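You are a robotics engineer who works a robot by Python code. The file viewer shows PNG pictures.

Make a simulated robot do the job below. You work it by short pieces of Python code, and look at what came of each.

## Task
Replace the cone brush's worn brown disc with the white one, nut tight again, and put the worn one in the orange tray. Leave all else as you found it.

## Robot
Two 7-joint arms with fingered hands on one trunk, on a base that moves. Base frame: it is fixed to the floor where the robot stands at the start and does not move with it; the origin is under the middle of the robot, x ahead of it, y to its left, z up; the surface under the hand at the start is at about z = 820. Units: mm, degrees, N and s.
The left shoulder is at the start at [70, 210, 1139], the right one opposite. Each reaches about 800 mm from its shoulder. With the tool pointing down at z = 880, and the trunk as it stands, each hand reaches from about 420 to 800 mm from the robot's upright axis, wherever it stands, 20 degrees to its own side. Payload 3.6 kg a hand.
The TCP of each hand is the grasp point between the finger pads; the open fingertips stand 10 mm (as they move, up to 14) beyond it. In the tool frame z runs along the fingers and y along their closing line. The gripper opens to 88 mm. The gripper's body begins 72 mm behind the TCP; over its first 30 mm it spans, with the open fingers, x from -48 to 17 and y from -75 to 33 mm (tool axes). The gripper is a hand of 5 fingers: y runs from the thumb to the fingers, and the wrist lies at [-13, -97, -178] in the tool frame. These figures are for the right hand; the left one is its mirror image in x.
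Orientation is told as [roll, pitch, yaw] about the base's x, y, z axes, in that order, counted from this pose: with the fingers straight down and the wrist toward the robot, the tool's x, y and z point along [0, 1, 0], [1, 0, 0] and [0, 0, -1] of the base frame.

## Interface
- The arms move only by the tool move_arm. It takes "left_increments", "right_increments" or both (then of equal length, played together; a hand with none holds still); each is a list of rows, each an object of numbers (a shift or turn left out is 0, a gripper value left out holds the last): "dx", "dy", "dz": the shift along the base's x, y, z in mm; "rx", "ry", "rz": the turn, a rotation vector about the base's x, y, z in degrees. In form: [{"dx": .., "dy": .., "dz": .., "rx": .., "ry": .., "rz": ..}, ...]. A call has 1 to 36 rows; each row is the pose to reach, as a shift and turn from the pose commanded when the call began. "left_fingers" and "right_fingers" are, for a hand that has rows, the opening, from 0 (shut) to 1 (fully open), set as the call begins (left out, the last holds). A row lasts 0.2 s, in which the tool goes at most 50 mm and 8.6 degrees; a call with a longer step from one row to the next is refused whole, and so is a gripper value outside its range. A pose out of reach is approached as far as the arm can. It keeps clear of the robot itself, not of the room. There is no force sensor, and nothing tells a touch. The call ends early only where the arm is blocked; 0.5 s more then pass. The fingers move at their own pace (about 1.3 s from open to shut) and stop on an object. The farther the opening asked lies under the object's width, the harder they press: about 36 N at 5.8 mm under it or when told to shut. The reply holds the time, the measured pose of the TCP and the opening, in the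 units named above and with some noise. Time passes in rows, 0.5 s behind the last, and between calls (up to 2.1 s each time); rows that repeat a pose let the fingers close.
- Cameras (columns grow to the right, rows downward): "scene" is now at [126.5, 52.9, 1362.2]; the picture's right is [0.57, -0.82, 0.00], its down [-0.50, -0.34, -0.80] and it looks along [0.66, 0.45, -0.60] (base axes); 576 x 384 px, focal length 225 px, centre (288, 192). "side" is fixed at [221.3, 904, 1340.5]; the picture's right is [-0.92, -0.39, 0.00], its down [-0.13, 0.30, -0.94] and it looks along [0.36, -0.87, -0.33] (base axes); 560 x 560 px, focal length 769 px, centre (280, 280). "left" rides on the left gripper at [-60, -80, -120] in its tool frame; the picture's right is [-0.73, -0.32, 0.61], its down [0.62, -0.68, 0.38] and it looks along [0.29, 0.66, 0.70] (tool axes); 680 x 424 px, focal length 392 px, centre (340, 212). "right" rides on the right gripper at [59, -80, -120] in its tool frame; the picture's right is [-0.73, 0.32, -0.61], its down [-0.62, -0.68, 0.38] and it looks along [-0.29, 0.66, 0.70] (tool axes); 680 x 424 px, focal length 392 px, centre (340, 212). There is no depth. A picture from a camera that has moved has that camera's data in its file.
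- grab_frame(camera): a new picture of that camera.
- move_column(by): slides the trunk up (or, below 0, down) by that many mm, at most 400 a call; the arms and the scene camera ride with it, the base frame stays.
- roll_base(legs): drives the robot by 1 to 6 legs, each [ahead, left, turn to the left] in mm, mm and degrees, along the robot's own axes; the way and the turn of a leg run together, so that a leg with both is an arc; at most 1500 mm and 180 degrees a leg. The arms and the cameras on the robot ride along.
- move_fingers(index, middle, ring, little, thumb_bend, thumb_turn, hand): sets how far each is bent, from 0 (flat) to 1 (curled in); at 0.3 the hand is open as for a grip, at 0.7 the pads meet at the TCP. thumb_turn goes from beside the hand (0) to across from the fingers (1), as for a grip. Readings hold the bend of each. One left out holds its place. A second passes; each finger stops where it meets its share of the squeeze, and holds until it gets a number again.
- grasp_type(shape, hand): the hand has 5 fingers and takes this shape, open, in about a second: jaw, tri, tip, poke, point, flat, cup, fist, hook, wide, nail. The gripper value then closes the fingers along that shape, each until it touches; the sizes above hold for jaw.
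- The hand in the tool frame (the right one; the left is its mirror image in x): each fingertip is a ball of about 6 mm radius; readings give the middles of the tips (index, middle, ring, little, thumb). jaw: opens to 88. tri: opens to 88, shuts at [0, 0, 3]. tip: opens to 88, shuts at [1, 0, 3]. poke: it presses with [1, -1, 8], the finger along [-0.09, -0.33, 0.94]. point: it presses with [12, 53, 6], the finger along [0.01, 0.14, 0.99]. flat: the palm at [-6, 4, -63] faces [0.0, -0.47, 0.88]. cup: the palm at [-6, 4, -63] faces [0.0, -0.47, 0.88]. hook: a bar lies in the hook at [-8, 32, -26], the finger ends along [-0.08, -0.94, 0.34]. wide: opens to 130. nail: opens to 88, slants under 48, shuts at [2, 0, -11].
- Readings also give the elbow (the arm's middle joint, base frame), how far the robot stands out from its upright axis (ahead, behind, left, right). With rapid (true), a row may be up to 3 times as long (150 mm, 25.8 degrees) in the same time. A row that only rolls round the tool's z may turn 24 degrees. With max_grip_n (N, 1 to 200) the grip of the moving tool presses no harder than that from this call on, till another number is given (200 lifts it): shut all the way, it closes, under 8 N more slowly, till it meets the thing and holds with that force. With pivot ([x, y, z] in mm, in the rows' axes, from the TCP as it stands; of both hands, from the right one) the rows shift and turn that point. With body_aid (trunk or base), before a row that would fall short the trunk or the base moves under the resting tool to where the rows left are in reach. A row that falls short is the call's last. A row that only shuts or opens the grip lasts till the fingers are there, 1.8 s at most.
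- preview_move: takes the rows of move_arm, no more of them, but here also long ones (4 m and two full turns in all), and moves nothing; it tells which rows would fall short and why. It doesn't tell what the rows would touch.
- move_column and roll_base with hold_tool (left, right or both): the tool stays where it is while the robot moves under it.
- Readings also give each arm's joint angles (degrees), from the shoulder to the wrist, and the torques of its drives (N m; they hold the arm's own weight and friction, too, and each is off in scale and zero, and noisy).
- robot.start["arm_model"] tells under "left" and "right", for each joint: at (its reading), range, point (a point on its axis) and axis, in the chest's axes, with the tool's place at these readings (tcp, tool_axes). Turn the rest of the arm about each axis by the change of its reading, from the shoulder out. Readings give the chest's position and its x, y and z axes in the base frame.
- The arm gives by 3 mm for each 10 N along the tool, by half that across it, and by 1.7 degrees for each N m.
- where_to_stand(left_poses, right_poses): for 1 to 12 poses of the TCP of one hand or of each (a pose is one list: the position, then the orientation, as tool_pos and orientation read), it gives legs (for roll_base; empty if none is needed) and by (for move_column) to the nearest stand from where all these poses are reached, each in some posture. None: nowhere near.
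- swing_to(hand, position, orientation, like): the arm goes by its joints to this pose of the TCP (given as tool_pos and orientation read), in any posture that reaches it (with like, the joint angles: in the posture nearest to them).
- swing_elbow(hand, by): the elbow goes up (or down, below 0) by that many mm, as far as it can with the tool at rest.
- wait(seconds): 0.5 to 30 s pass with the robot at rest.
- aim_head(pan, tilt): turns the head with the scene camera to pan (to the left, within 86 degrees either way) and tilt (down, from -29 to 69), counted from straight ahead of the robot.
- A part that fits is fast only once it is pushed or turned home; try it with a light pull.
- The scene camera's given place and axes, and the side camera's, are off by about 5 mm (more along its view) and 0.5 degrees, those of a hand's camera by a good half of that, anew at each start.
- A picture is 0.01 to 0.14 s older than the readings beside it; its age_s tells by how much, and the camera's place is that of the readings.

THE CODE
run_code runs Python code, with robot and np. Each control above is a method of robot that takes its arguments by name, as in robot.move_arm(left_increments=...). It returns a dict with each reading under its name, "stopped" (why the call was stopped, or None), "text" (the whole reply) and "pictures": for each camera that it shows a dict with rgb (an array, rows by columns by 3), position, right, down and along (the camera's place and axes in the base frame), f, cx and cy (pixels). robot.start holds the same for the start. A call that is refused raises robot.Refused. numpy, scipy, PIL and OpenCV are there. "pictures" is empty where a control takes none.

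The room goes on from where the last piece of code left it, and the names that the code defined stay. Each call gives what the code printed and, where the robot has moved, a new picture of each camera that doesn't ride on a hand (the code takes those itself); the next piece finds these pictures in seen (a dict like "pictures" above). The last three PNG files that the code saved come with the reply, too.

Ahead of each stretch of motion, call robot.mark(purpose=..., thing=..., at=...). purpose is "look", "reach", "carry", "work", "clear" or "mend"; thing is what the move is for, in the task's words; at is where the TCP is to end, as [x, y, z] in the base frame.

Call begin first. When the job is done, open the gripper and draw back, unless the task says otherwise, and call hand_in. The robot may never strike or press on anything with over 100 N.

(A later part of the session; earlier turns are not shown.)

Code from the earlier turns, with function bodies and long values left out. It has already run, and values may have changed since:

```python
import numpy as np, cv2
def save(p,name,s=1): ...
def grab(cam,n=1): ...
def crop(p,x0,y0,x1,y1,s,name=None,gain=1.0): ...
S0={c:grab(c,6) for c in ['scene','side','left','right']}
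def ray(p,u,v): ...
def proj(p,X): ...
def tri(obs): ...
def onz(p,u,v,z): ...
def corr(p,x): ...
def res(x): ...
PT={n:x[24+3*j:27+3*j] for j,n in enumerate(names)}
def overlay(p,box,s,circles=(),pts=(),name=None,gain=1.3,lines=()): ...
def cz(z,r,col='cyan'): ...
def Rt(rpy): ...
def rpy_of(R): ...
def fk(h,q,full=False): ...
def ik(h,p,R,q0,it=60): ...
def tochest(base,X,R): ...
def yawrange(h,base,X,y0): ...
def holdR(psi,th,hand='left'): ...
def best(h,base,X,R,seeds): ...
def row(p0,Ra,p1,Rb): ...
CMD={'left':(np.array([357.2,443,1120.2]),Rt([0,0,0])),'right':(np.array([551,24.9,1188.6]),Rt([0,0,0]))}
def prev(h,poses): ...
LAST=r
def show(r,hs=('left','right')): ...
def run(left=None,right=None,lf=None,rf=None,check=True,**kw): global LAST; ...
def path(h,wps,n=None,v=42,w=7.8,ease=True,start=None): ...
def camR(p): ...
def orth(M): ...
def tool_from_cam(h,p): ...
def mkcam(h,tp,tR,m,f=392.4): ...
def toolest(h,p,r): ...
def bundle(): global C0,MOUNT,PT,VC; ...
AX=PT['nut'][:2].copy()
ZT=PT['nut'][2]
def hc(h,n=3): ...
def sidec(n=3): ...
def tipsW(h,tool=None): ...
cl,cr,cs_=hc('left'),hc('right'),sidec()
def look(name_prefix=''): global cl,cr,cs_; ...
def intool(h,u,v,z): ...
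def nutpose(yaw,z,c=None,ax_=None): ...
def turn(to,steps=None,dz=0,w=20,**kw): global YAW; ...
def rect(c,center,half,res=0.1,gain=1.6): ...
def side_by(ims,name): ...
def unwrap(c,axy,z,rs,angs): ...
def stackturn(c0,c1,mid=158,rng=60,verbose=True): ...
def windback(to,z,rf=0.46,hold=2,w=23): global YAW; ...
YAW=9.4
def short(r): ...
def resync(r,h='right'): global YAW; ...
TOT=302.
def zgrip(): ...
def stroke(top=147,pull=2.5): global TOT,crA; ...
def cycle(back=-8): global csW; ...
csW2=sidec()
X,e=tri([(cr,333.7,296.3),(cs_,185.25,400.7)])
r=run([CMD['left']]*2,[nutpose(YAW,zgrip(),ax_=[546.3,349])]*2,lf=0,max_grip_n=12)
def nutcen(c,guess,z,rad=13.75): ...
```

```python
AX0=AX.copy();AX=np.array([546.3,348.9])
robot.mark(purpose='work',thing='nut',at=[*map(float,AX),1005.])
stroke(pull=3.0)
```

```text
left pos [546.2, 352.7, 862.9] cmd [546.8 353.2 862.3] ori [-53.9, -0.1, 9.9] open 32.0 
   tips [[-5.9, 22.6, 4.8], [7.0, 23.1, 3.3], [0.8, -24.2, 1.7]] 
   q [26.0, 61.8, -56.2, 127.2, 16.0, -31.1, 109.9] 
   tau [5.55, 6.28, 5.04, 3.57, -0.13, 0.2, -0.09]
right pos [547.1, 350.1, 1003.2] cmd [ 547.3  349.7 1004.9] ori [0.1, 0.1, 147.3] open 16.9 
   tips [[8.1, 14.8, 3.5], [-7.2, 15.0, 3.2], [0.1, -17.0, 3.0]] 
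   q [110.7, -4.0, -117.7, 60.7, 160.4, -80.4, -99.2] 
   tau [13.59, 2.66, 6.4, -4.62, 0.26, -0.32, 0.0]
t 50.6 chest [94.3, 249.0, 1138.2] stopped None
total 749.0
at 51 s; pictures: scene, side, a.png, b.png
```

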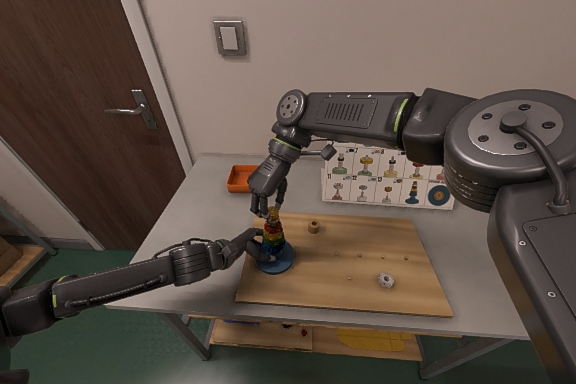

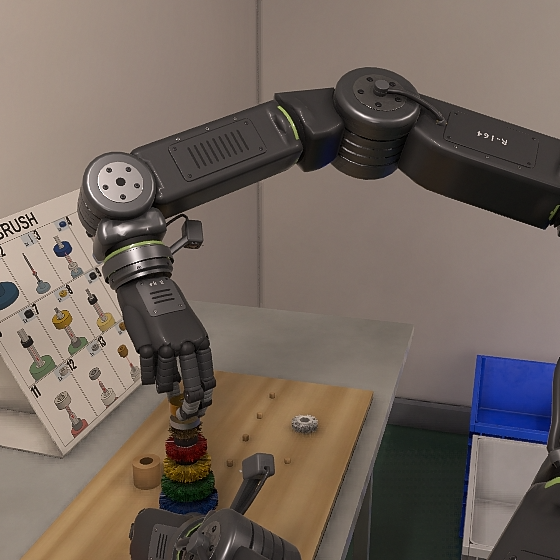

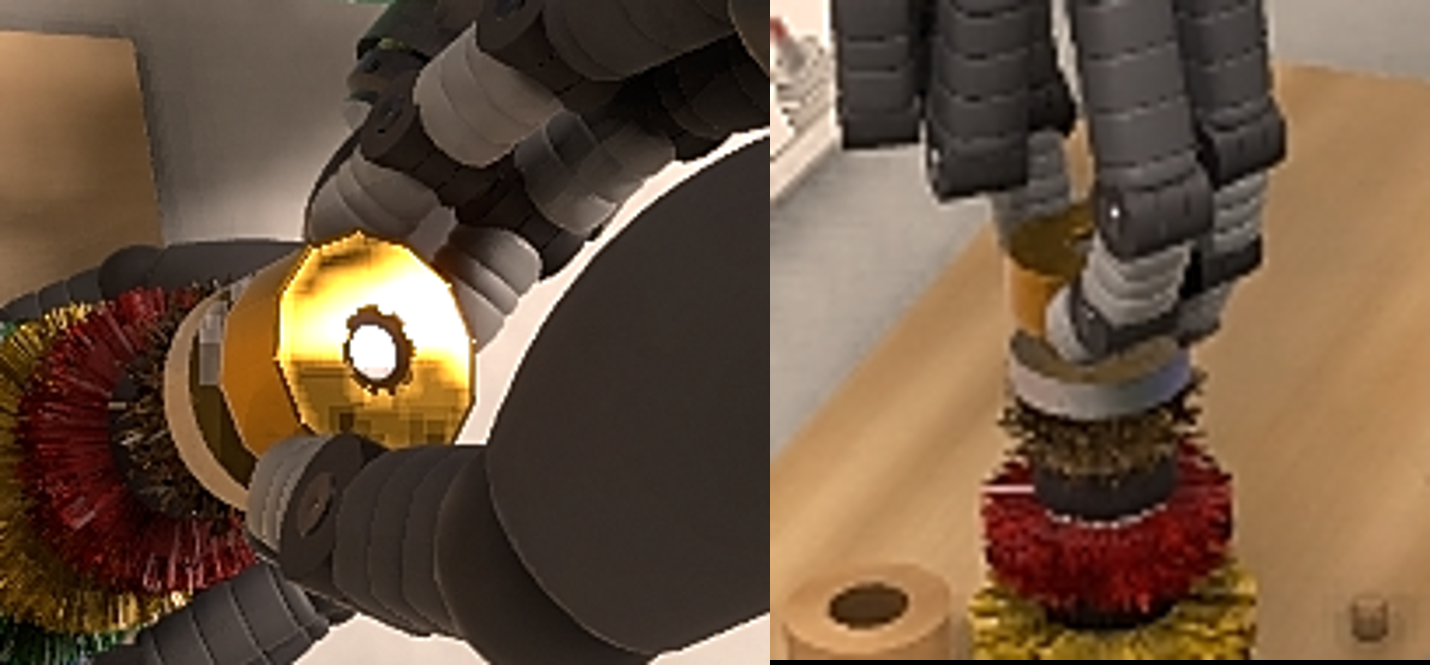

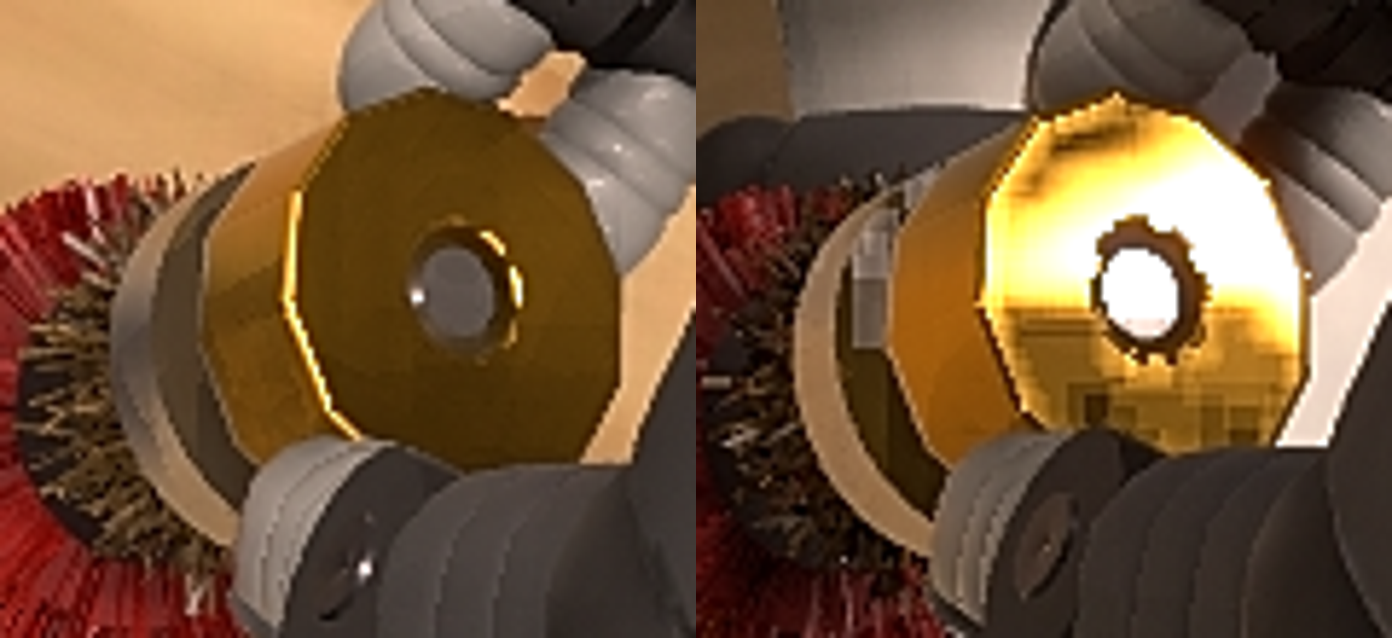

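```python
def cycle(back=-8,pull=3.0):
    global csW,crW
    r=windback(back,zgrip(),hold=2,w=20);resync(r);csW=sidec();crW=hc('right')
    side_by([crop(S0['side'],160,385,210,445,8,gain=1.6),crop(csW,160,385,210,445,8,gain=1.6),crop(crW,280,240,380,340,4.8,gain=1.6)],'c.png')
    stroke(pull=pull)
cycle()
```

```text
left pos [546.2, 353.0, 862.7] cmd [546.8 353.2 862.3] ori [-53.9, -0.1, 9.9] open 32.0 
   tips [[-6.6, 22.6, 3.7], [8.5, 22.7, 3.2], [1.0, -24.2, 2.0]] 
   q [25.9, 61.8, -56.2, 127.2, 15.8, -31.0, 110.0] 
   tau [6.12, 6.45, 5.7, 4.56, -0.16, 0.54, 0.01]
right pos [548.8, 349.7, 1004.2] cmd [ 547.3  349.7 1005.4] ori [-0.1, 0.0, 147.3] open 17.0 
   tips [[9.2, 13.8, 2.6], [-8.4, 15.0, 4.1], [-0.9, -16.3, 3.2]] 
   q [110.6, -3.9, -117.6, 60.7, 160.5, -80.4, -99.4] 
   tau [13.82, 2.57, 6.39, -4.49, 0.38, -0.42, -0.07]
t 58.7 chest [94.8, 248.5, 1138.4] stopped None
total 904.0
at 59 s; pictures: scene, side, c.png, a.png, b.png
```

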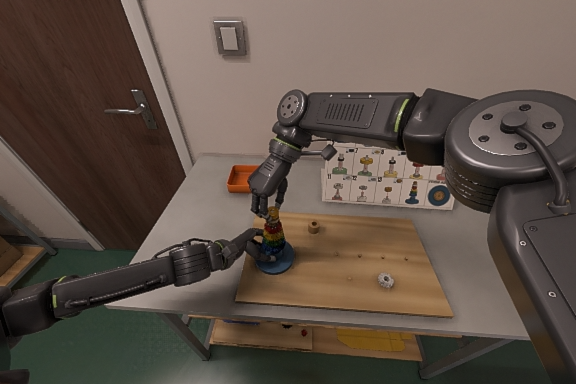

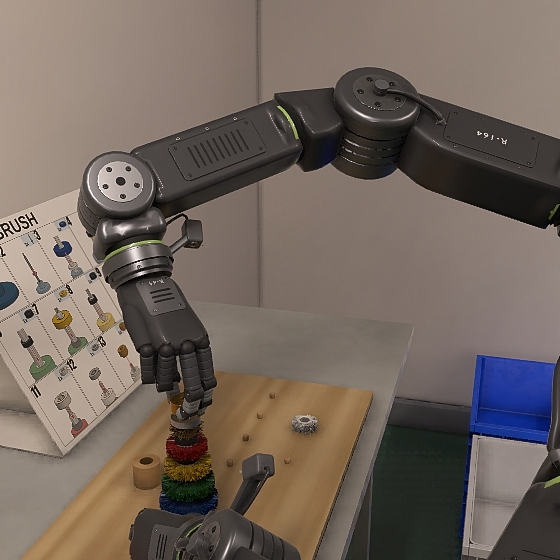

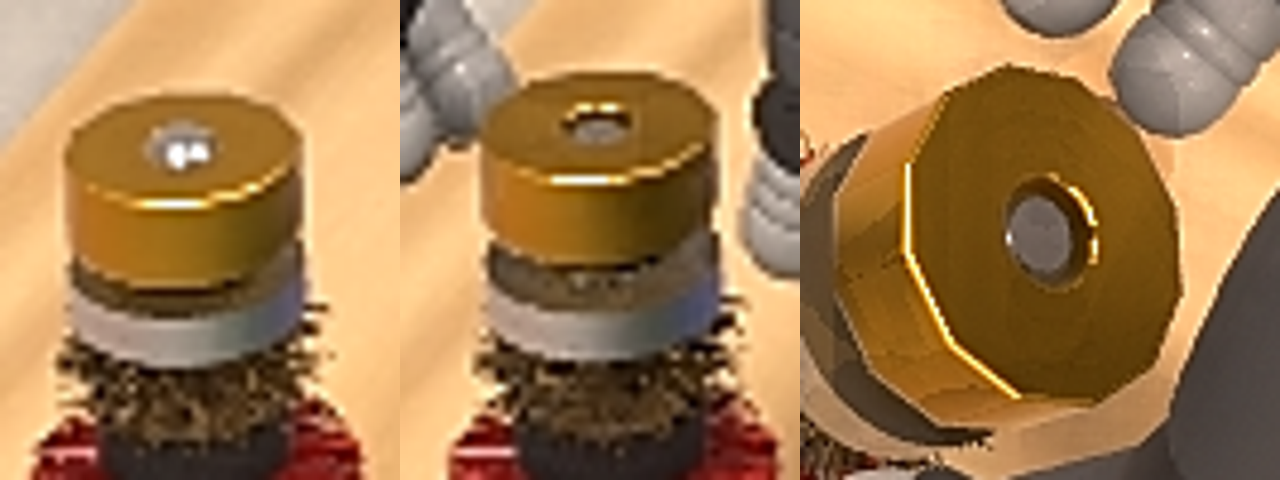

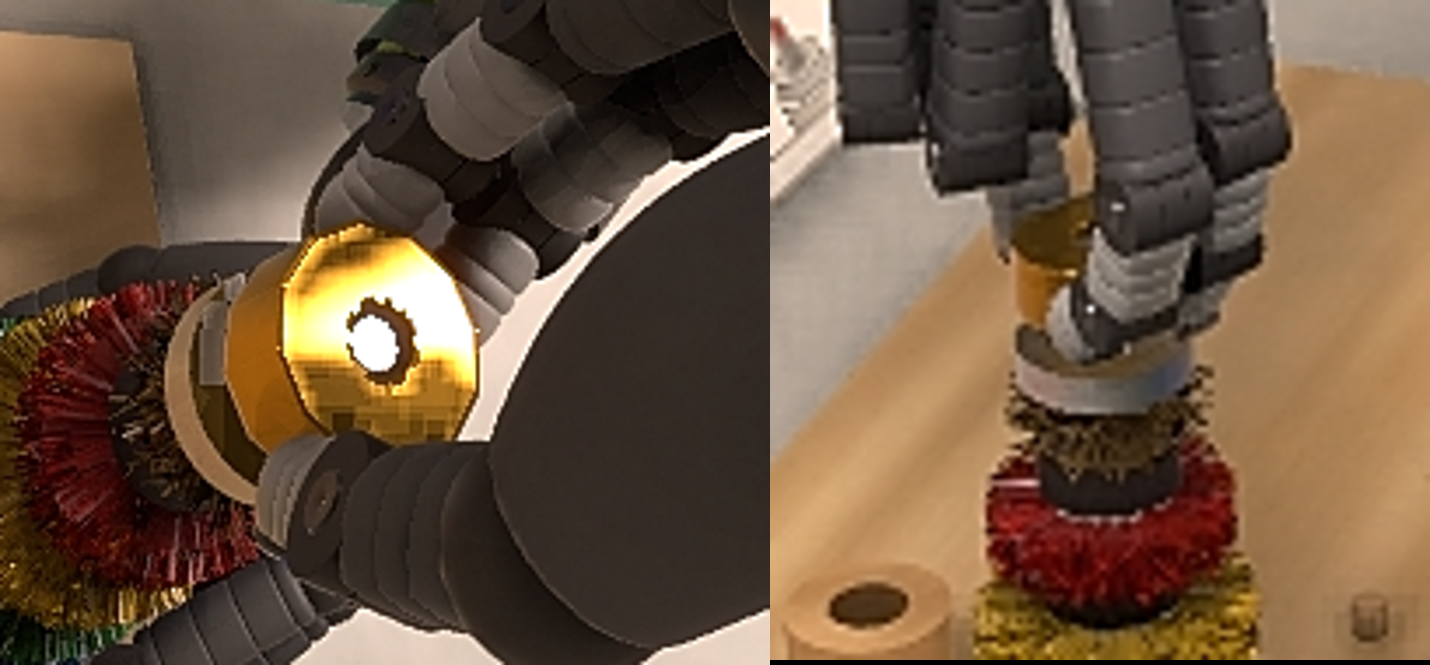

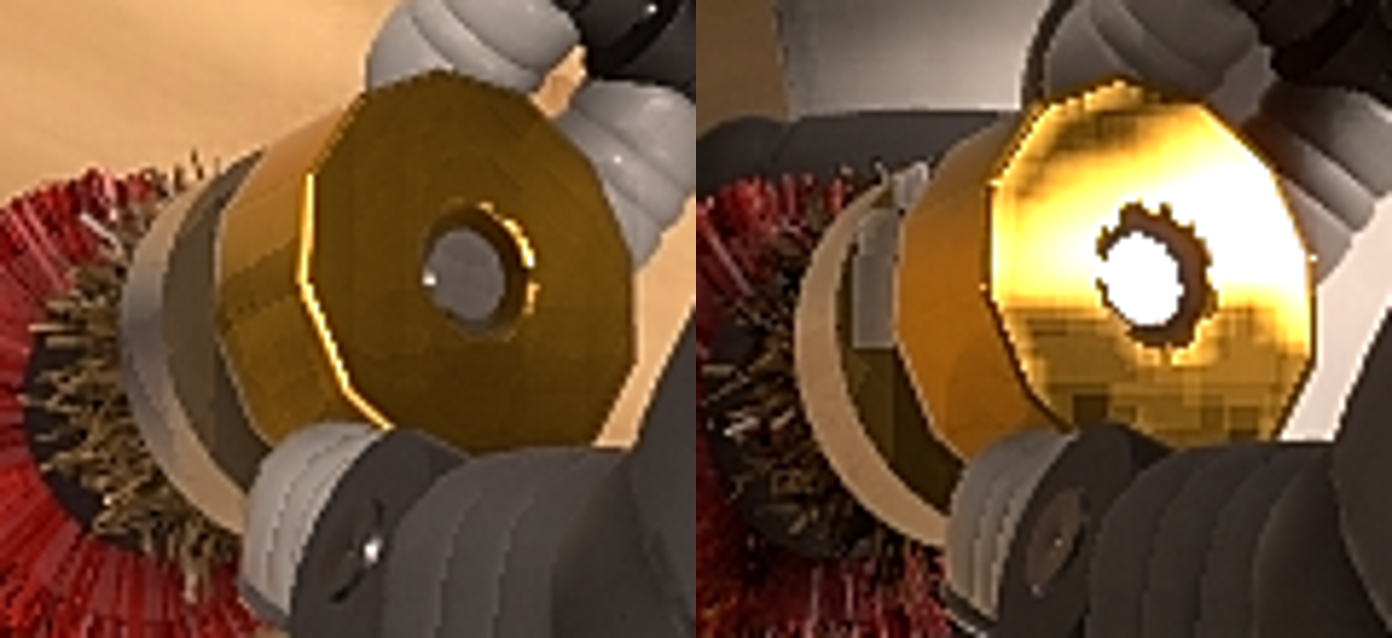

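```python
cycle()
```

```text
left pos [546.2, 352.8, 862.8] cmd [546.8 353.2 862.3] ori [-53.9, 0.0, 9.9] open 33.2 
   tips [[-5.9, 23.2, 2.6], [8.5, 22.7, 3.2], [1.0, -24.6, 2.6]] 
   q [26.0, 61.7, -56.3, 127.1, 15.8, -31.0, 110.1] 
   tau [5.63, 6.75, 5.18, 3.93, -0.19, 0.41, -0.11]
right pos [548.0, 350.3, 1004.9] cmd [ 547.3  349.7 1005.9] ori [0.1, -0.4, 147.0] open 17.0 
   tips [[7.0, 14.0, 3.8], [-6.8, 14.6, 3.9], [1.2, -17.5, 2.6]] 
   q [110.1, -3.6, -116.9, 60.8, 159.7, -80.5, -98.7] 
   tau [14.24, 3.13, 6.38, -5.25, 0.26, -0.23, -0.09]
t 67.0 chest [93.9, 248.3, 1139.3] stopped None
total 1059.0
at 67 s; pictures: scene, side, c.png, a.png, b.png
```

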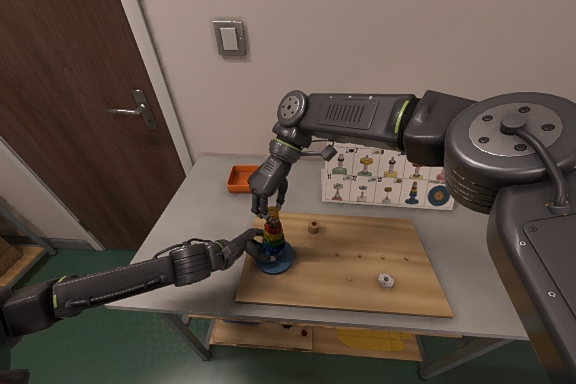

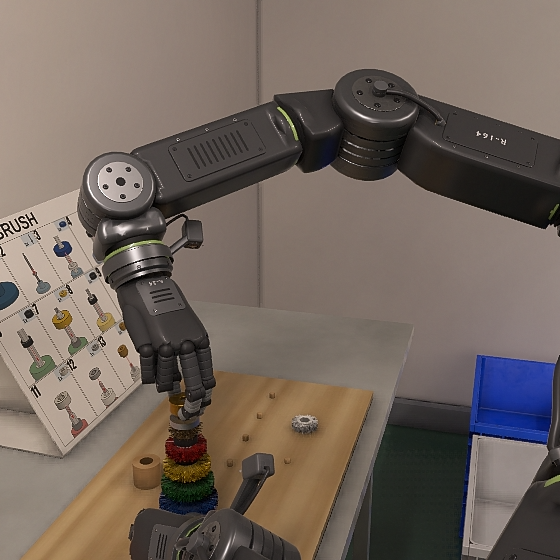

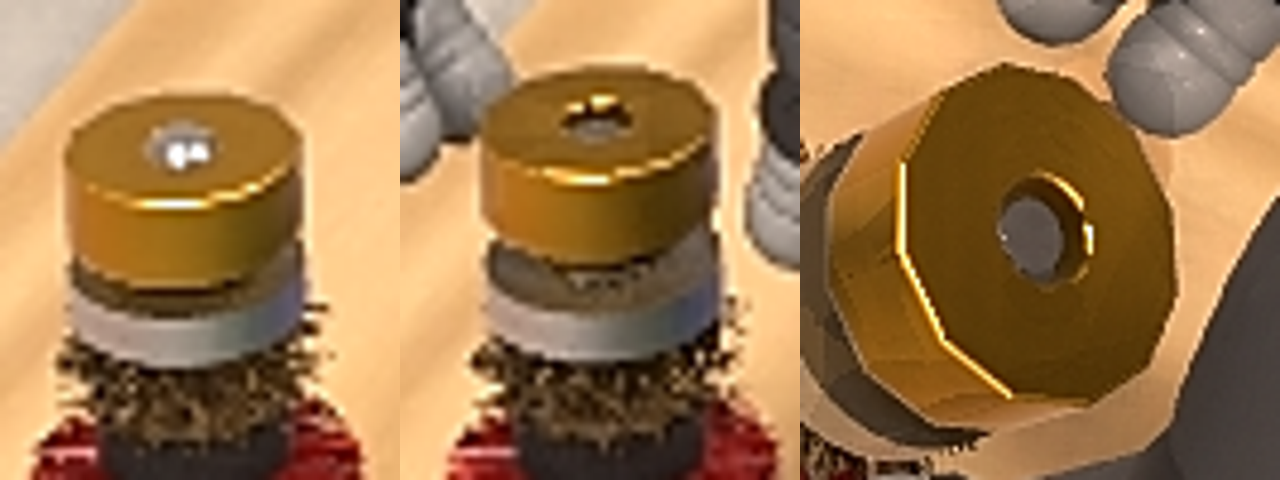

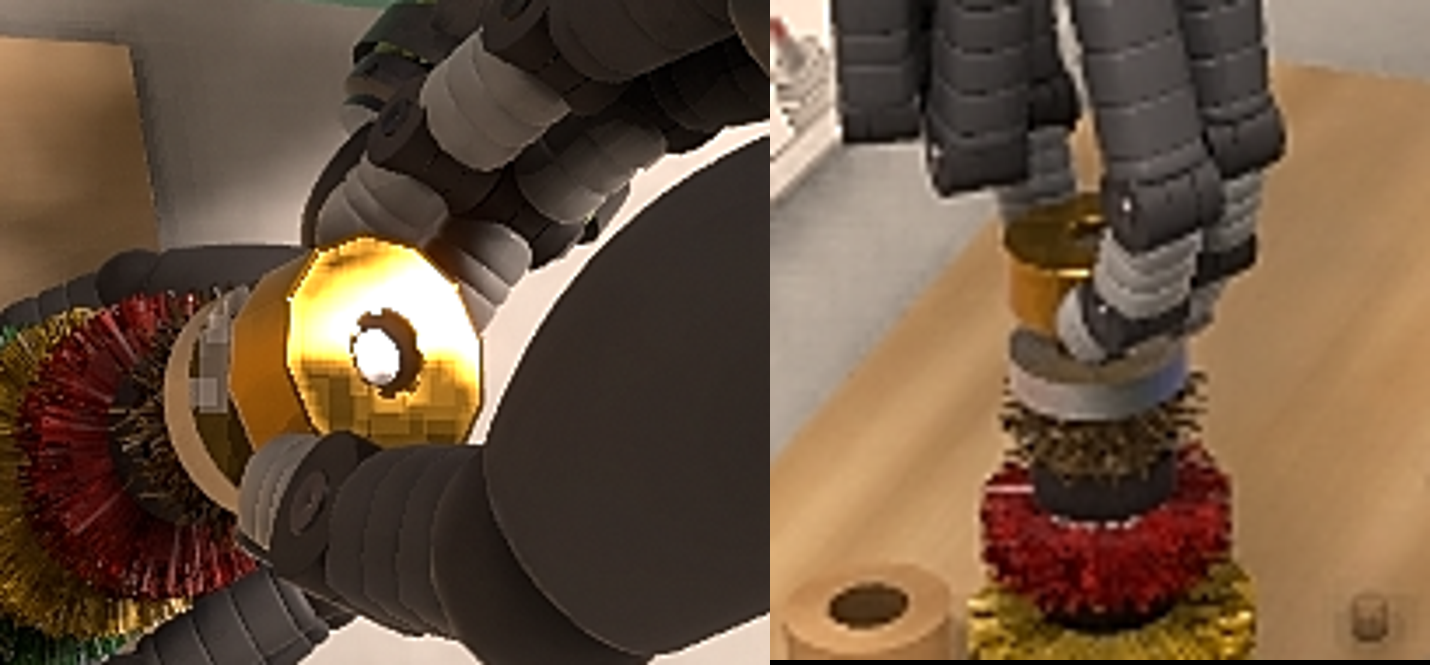

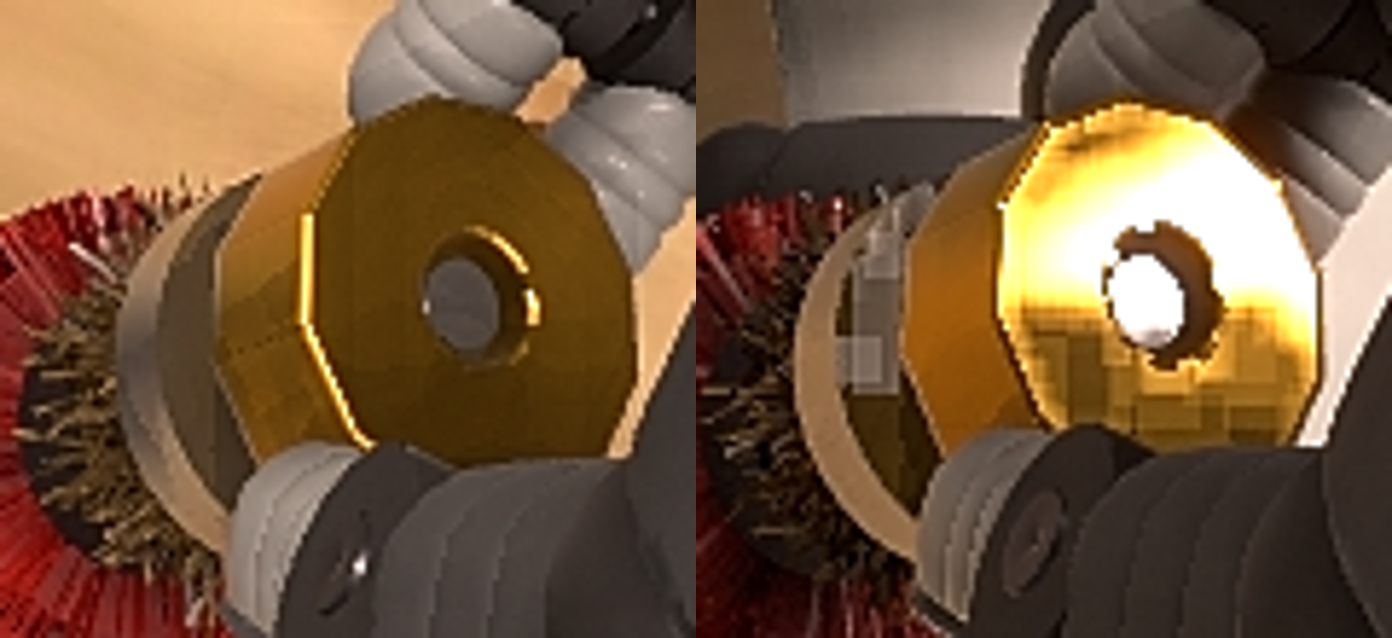

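```python
cycle()
```

```text
left pos [546.2, 353.1, 862.7] cmd [546.8 353.2 862.3] ori [-54.0, 0.0, 10.0] open 31.9 
   tips [[-7.5, 23.3, 3.6], [6.4, 22.7, 3.0], [-0.1, -23.2, 1.2]] 
   q [26.3, 62.0, -56.3, 127.5, 16.1, -31.3, 110.2] 
   tau [6.52, 6.34, 5.62, 4.7, -0.24, 0.5, -0.06]
right pos [548.7, 349.7, 1005.5] cmd [ 547.3  349.7 1006.5] ori [-0.2, -0.2, 146.9] open 16.7 
   tips [[8.1, 16.3, 4.5], [-7.9, 13.1, 3.3], [0.6, -16.1, 2.9]] 
   q [111.4, -3.7, -118.3, 61.1, 161.6, -80.1, -99.6] 
   tau [13.75, 2.45, 6.52, -4.93, 0.41, -0.37, -0.01]
t 75.1 chest [94.6, 249.4, 1138.2] stopped None
total 1214.0
at 75 s; pictures: scene, side, c.png, a.png, b.png
```

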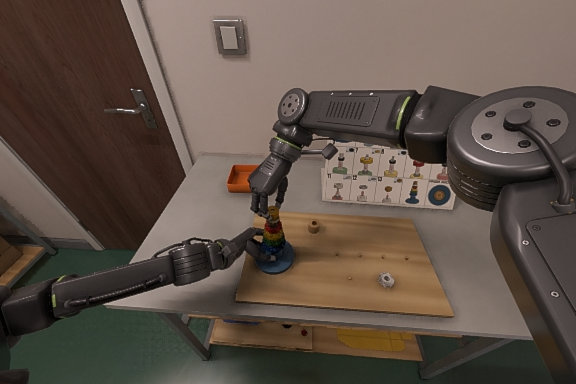

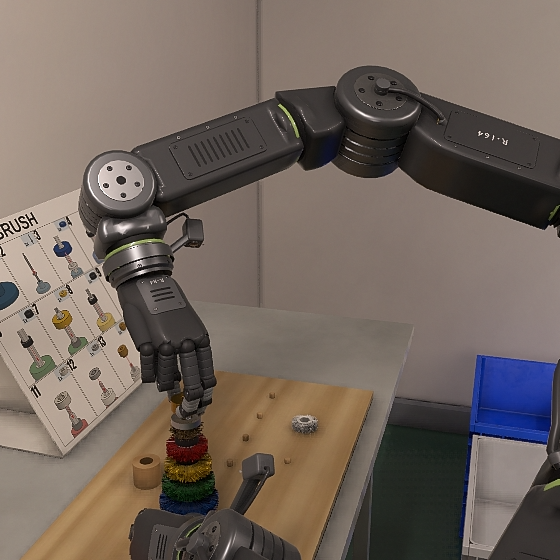

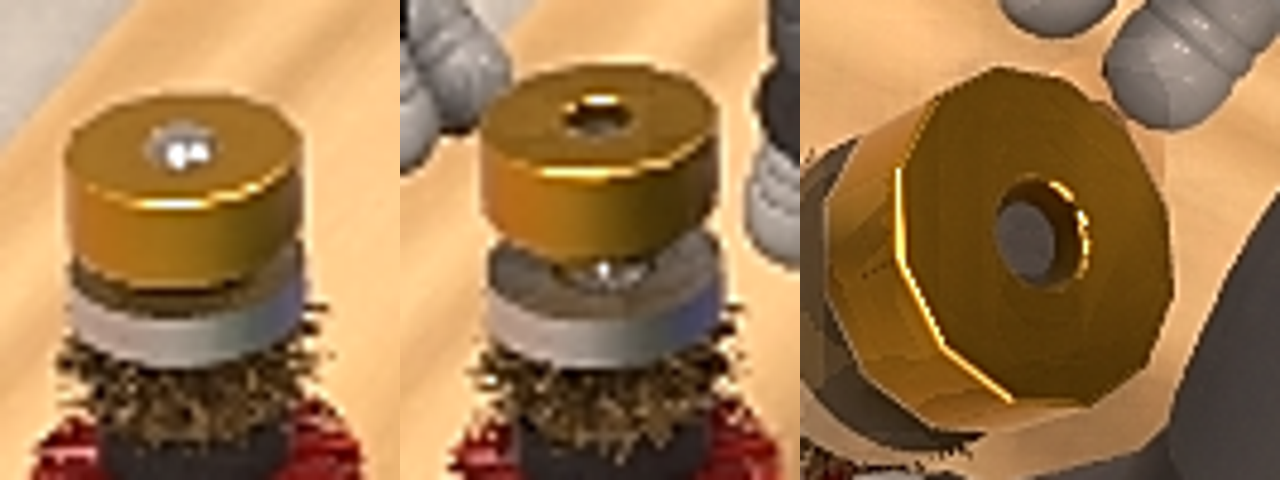

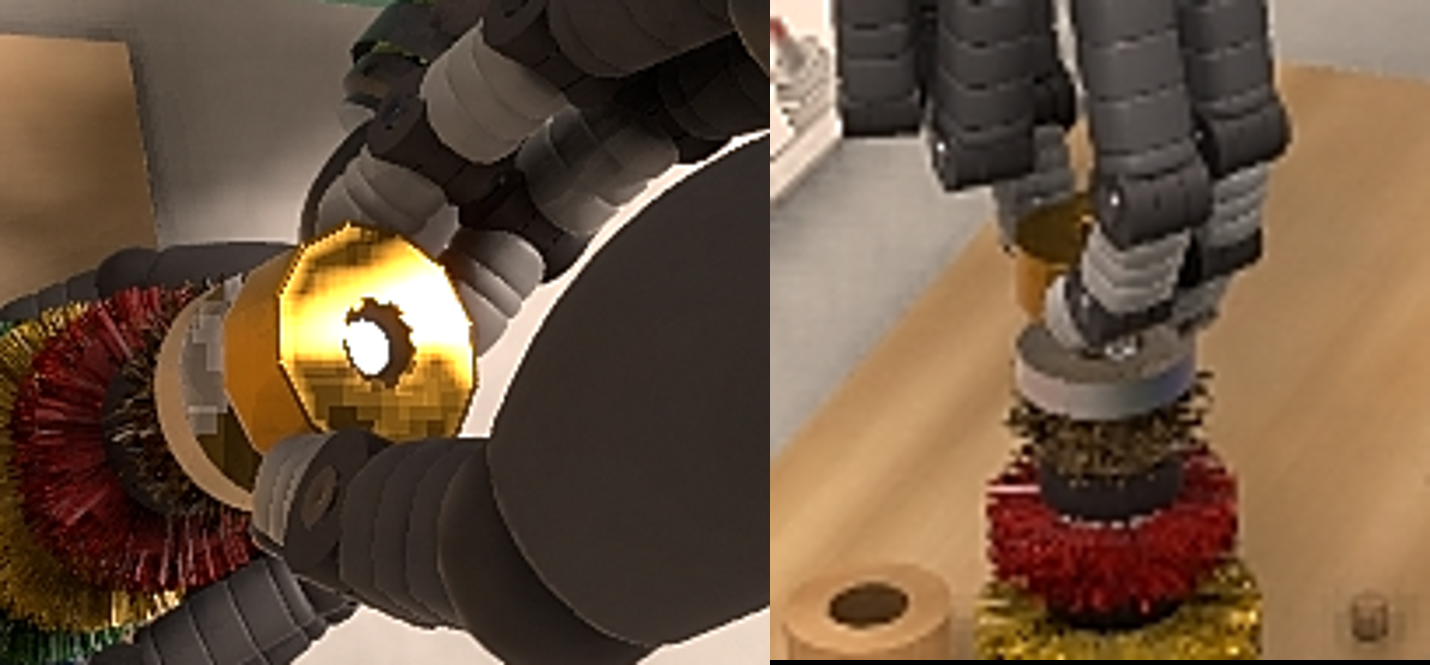

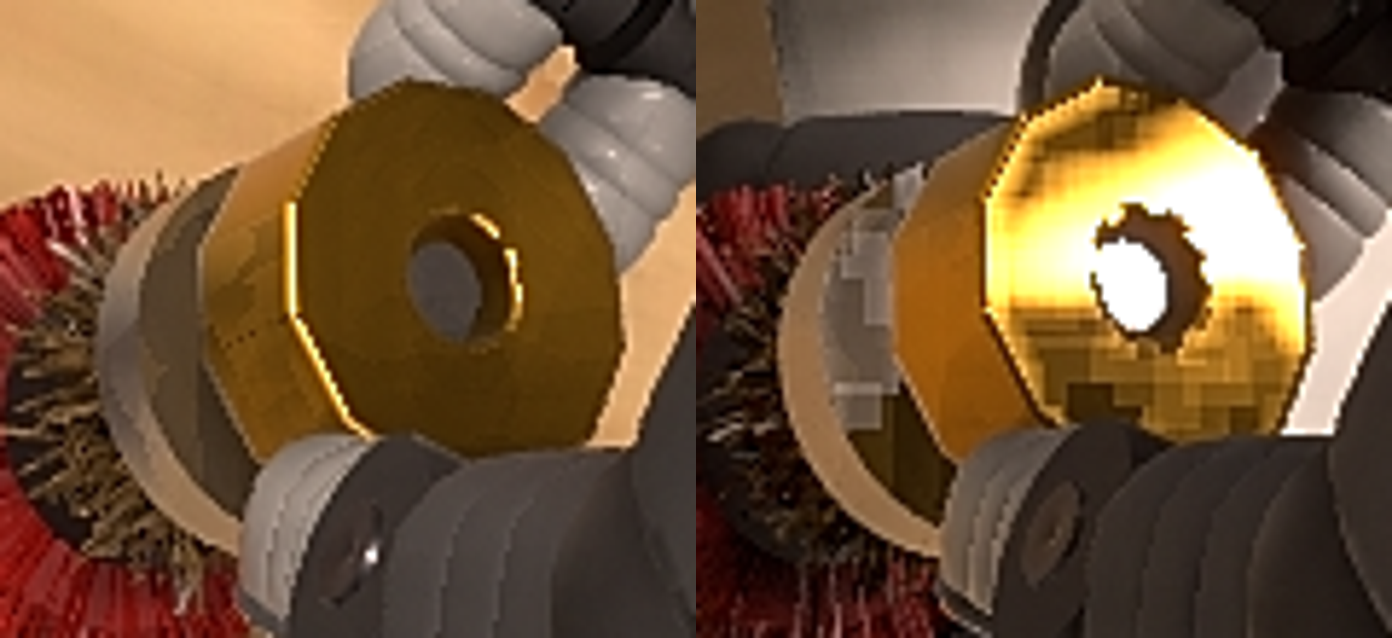

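```python
cycle()
```

```text
left pos [546.1, 353.1, 862.8] cmd [546.8 353.2 862.3] ori [-54.0, 0.1, 10.0] open 31.9 
   tips [[-7.5, 23.3, 3.6], [6.4, 22.7, 3.0], [-0.1, -23.2, 1.2]] 
   q [26.1, 61.9, -56.3, 127.3, 15.9, -31.2, 110.2] 
   tau [6.15, 6.24, 5.71, 4.64, -0.26, 0.6, -0.07]
right pos [548.0, 350.0, 1004.2] cmd [ 547.3  349.7 1007. ] ori [-0.1, -0.3, 147.0] open 17.8 
   tips [[7.7, 14.8, 4.5], [-7.0, 14.2, 3.2], [-1.0, -19.1, 1.3]] 
   q [111.0, -3.8, -118.1, 60.8, 161.2, -80.3, -99.5] 
   tau [13.95, 2.35, 6.3, -4.88, 0.35, -0.24, -0.05]
t 83.2 chest [93.3, 248.3, 1139.1] stopped None
total 1369.0
at 83 s; pictures: scene, side, c.png, a.png, b.png
```

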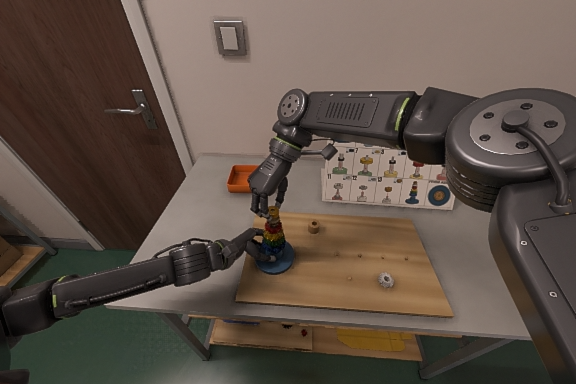

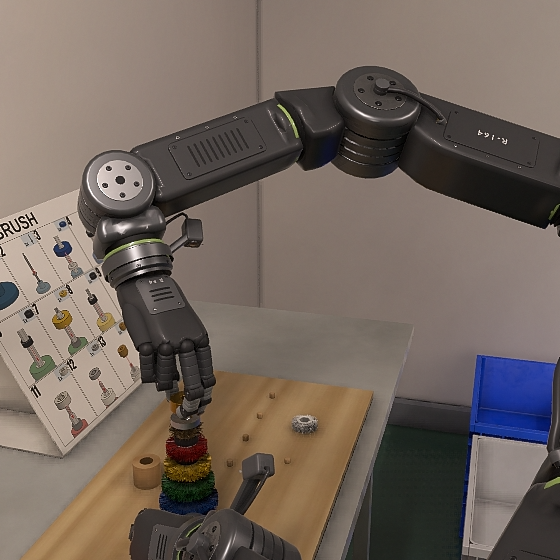

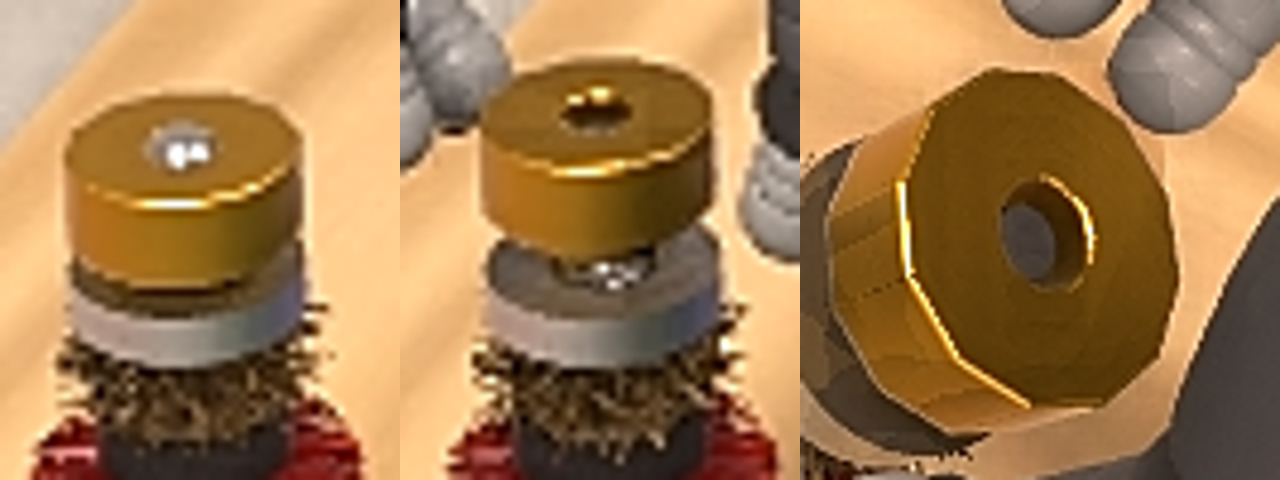

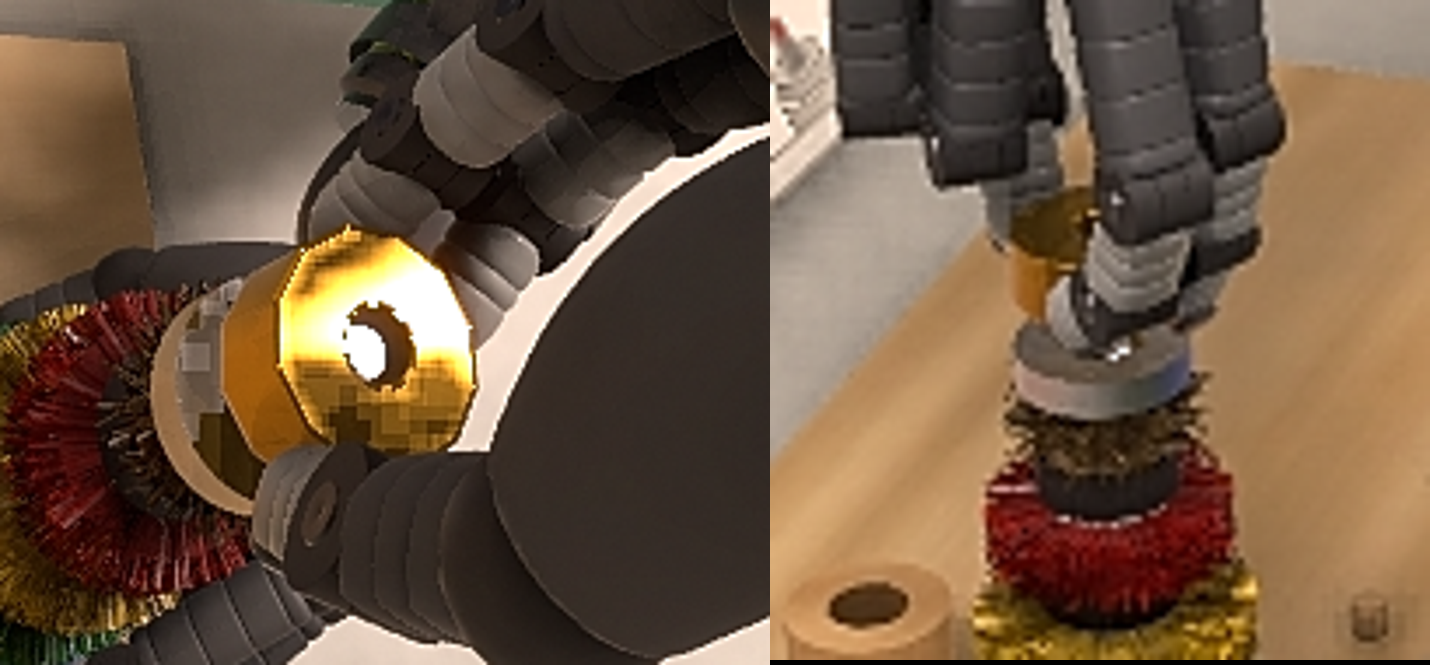

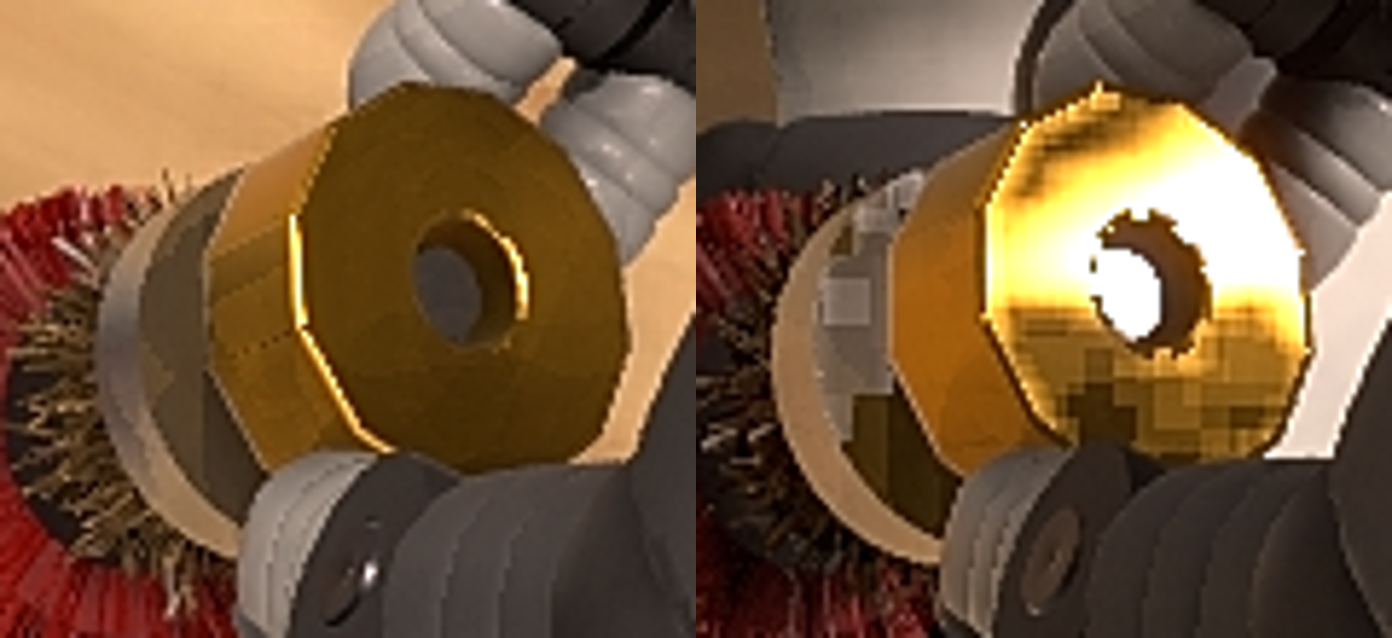

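```python
def gap(c):
    im=np.asarray(c['rgb'],float);W=[];N=[]
    for v in range(294,304):
        L_=im[v];g=L_.sum(1);org=(L_[:,0]-L_[:,2])/(L_[:,0]+1)
        n=next((u for u in range(268,300) if (org[u:u+8]>.68).all() and L_[u+2,0]>75),None)
        w=next((u for u in range(225,285) if (g[u:u+4]>200).all() and (org[u:u+4]<.5).all()),None)
        if n and w: W.append(w);N.append(n)
    return (np.median(np.array(N)-np.array(W))+np.mean(np.array(N)-np.array(W)))/2 if len(W)>4 else np.nan
HIST=[(TOT,gap(cr),cr)];print(HIST[0][:2])
def stroke2(back=-26,pull=3.2):
    global TOT,cr
    r=windback(back,zgrip(),hold=2,w=20)
    if resync(r): print('short at',YAW)
    cw=hc('right',1);sw=sidec(2)
    run(None,[nutpose(YAW,zgrip())],rf=0,max_grip_n=15);y0=YAW
    r=turn(147,dz=pull,w=20);resync(r);TOT+=YAW-y0;cr=hc('right',2);g=gap(cr)
    exp=np.mean([h[1]+(TOT-h[0])/360*1.25*1.6 for h in HIST[-3:]]);HIST.append((TOT,g,cr,cw,sw))
    print('total',round(TOT),'rise',round(TOT/288,1),'gap',round(g,1),'expected',round(exp,1),'z',r['right_tool_pos'],round(CMD['right'][0][2],1),'tau6',r['right_joint torques'][5],'open',r['right_opening'],r['left_opening'])
    return not (abs(g-exp)<1.6)
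def strokes(n,**k):
    i0=len(HIST)
    for i in range(n):
        if stroke2(**k):break
    H=HIST[i0:]
    side_by([crop(h[2],230,240,370,350,2.5,gain=1.4) for h in H],'a.png')
    side_by([crop(h[4],160,375,210,445,7,gain=1.6) for h in H],'b.png')
    side_by([crop(h[3],260,230,400,350,2.5,gain=1.6) for h in H],'c.png')
robot.mark(purpose='work',thing='nut',at=[*map(float,AX),1009.])
strokes(3)
```

```text
(1369.0, nan)
total 1542 rise 5.4 gap 19.0 expected nan z [547.2, 349.4, 1006.5] 1007.8 tau6 -0.06 open 18.6 31.9
at 92 s; pictures: scene, side, a.png, b.png, c.png
```

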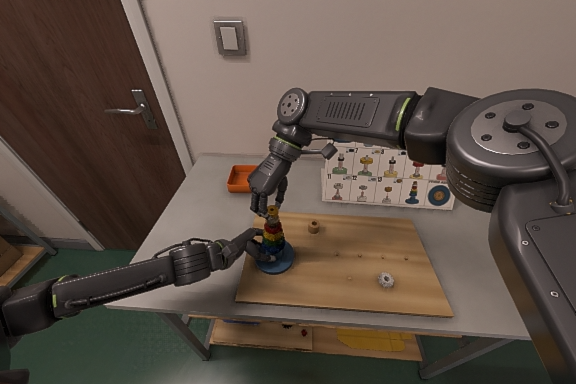

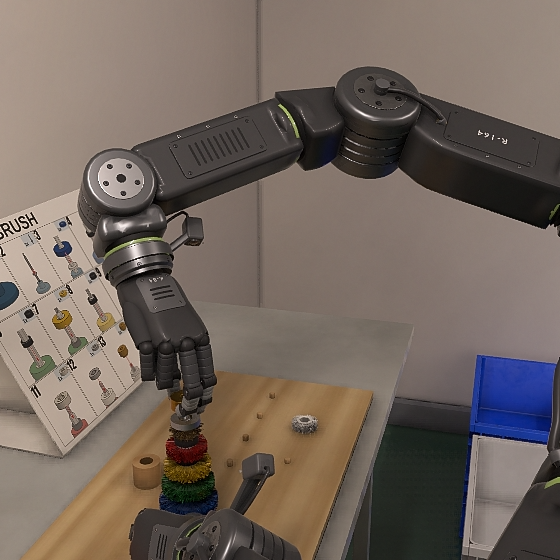

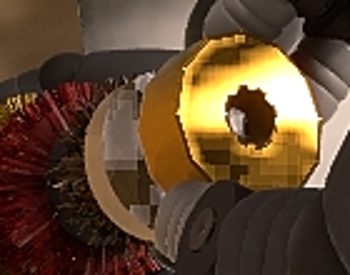

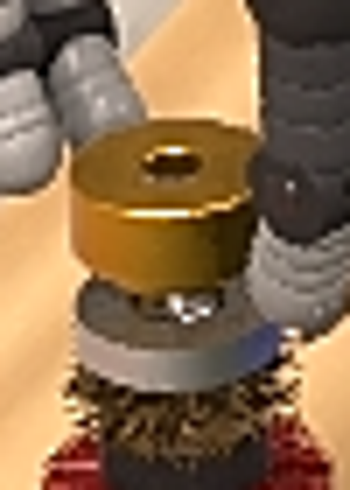

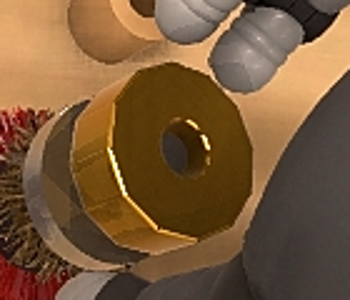

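```python
side_by([crop(h[2],250,240,370,350,5.8,gain=1.5) for h in HIST[-2:]],'a.png')
s_=sidec();side_by([crop(c,160,380,210,445,12,gain=1.6) for c in(cs_,s_)],'b.png')
for h in HIST[-2:]: print(np.asarray(h[2]['rgb'])[299,256:292].round().astype(int).tolist())
```

```text
[[17, 6, 0], [60, 47, 38], [48, 35, 24], [41, 29, 18], [48, 35, 24], [49, 34, 22], [25, 7, 0], [102, 79, 58], [104, 77, 53], [102, 74, 49], [102, 73, 49], [100, 72, 47], [100, 73, 48], [100, 76, 54], [94, 75, 59], [83, 67, 54], [78, 64, 52], [76, 62, 51], [65, 52, 41], [65, 53, 43], [66, 53, 43], [66, 53, 43], [66, 53, 43], [66, 54, 43], [70, 57, 47], [76, 61, 51], [81, 60, 45], [115, 84, 55], [100, 59, 16], [106, 60, 10], [107, 61, 8], [106, 60, 7], [107, 61, 9], [108, 62, 9], [108, 61, 9], [109, 62, 9]]
[[28, 20, 16], [20, 12, 6], [20, 12, 4], [22, 13, 6], [9, 0, 0], [6, 0, 0], [25, 13, 3], [57, 39, 22], [112, 88, 65], [106, 78, 52], [106, 79, 51], [106, 78, 51], [106, 78, 52], [104, 77, 52], [98, 76, 55], [94, 76, 62], [106, 92, 80], [96, 82, 72], [91, 77, 67], [86, 72, 62], [87, 74, 64], [88, 75, 66], [82, 68, 60], [84, 70, 62], [82, 69, 60], [83, 70, 62], [86, 73, 65], [90, 77, 68], [101, 88, 78], [74, 58, 46], [112, 88, 67], [107, 73, 38], [101, 58, 12], [103, 58, 8], [104, 58, 7], [104, 58, 7]]
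at 92 s; pictures: a.png, b.png
```

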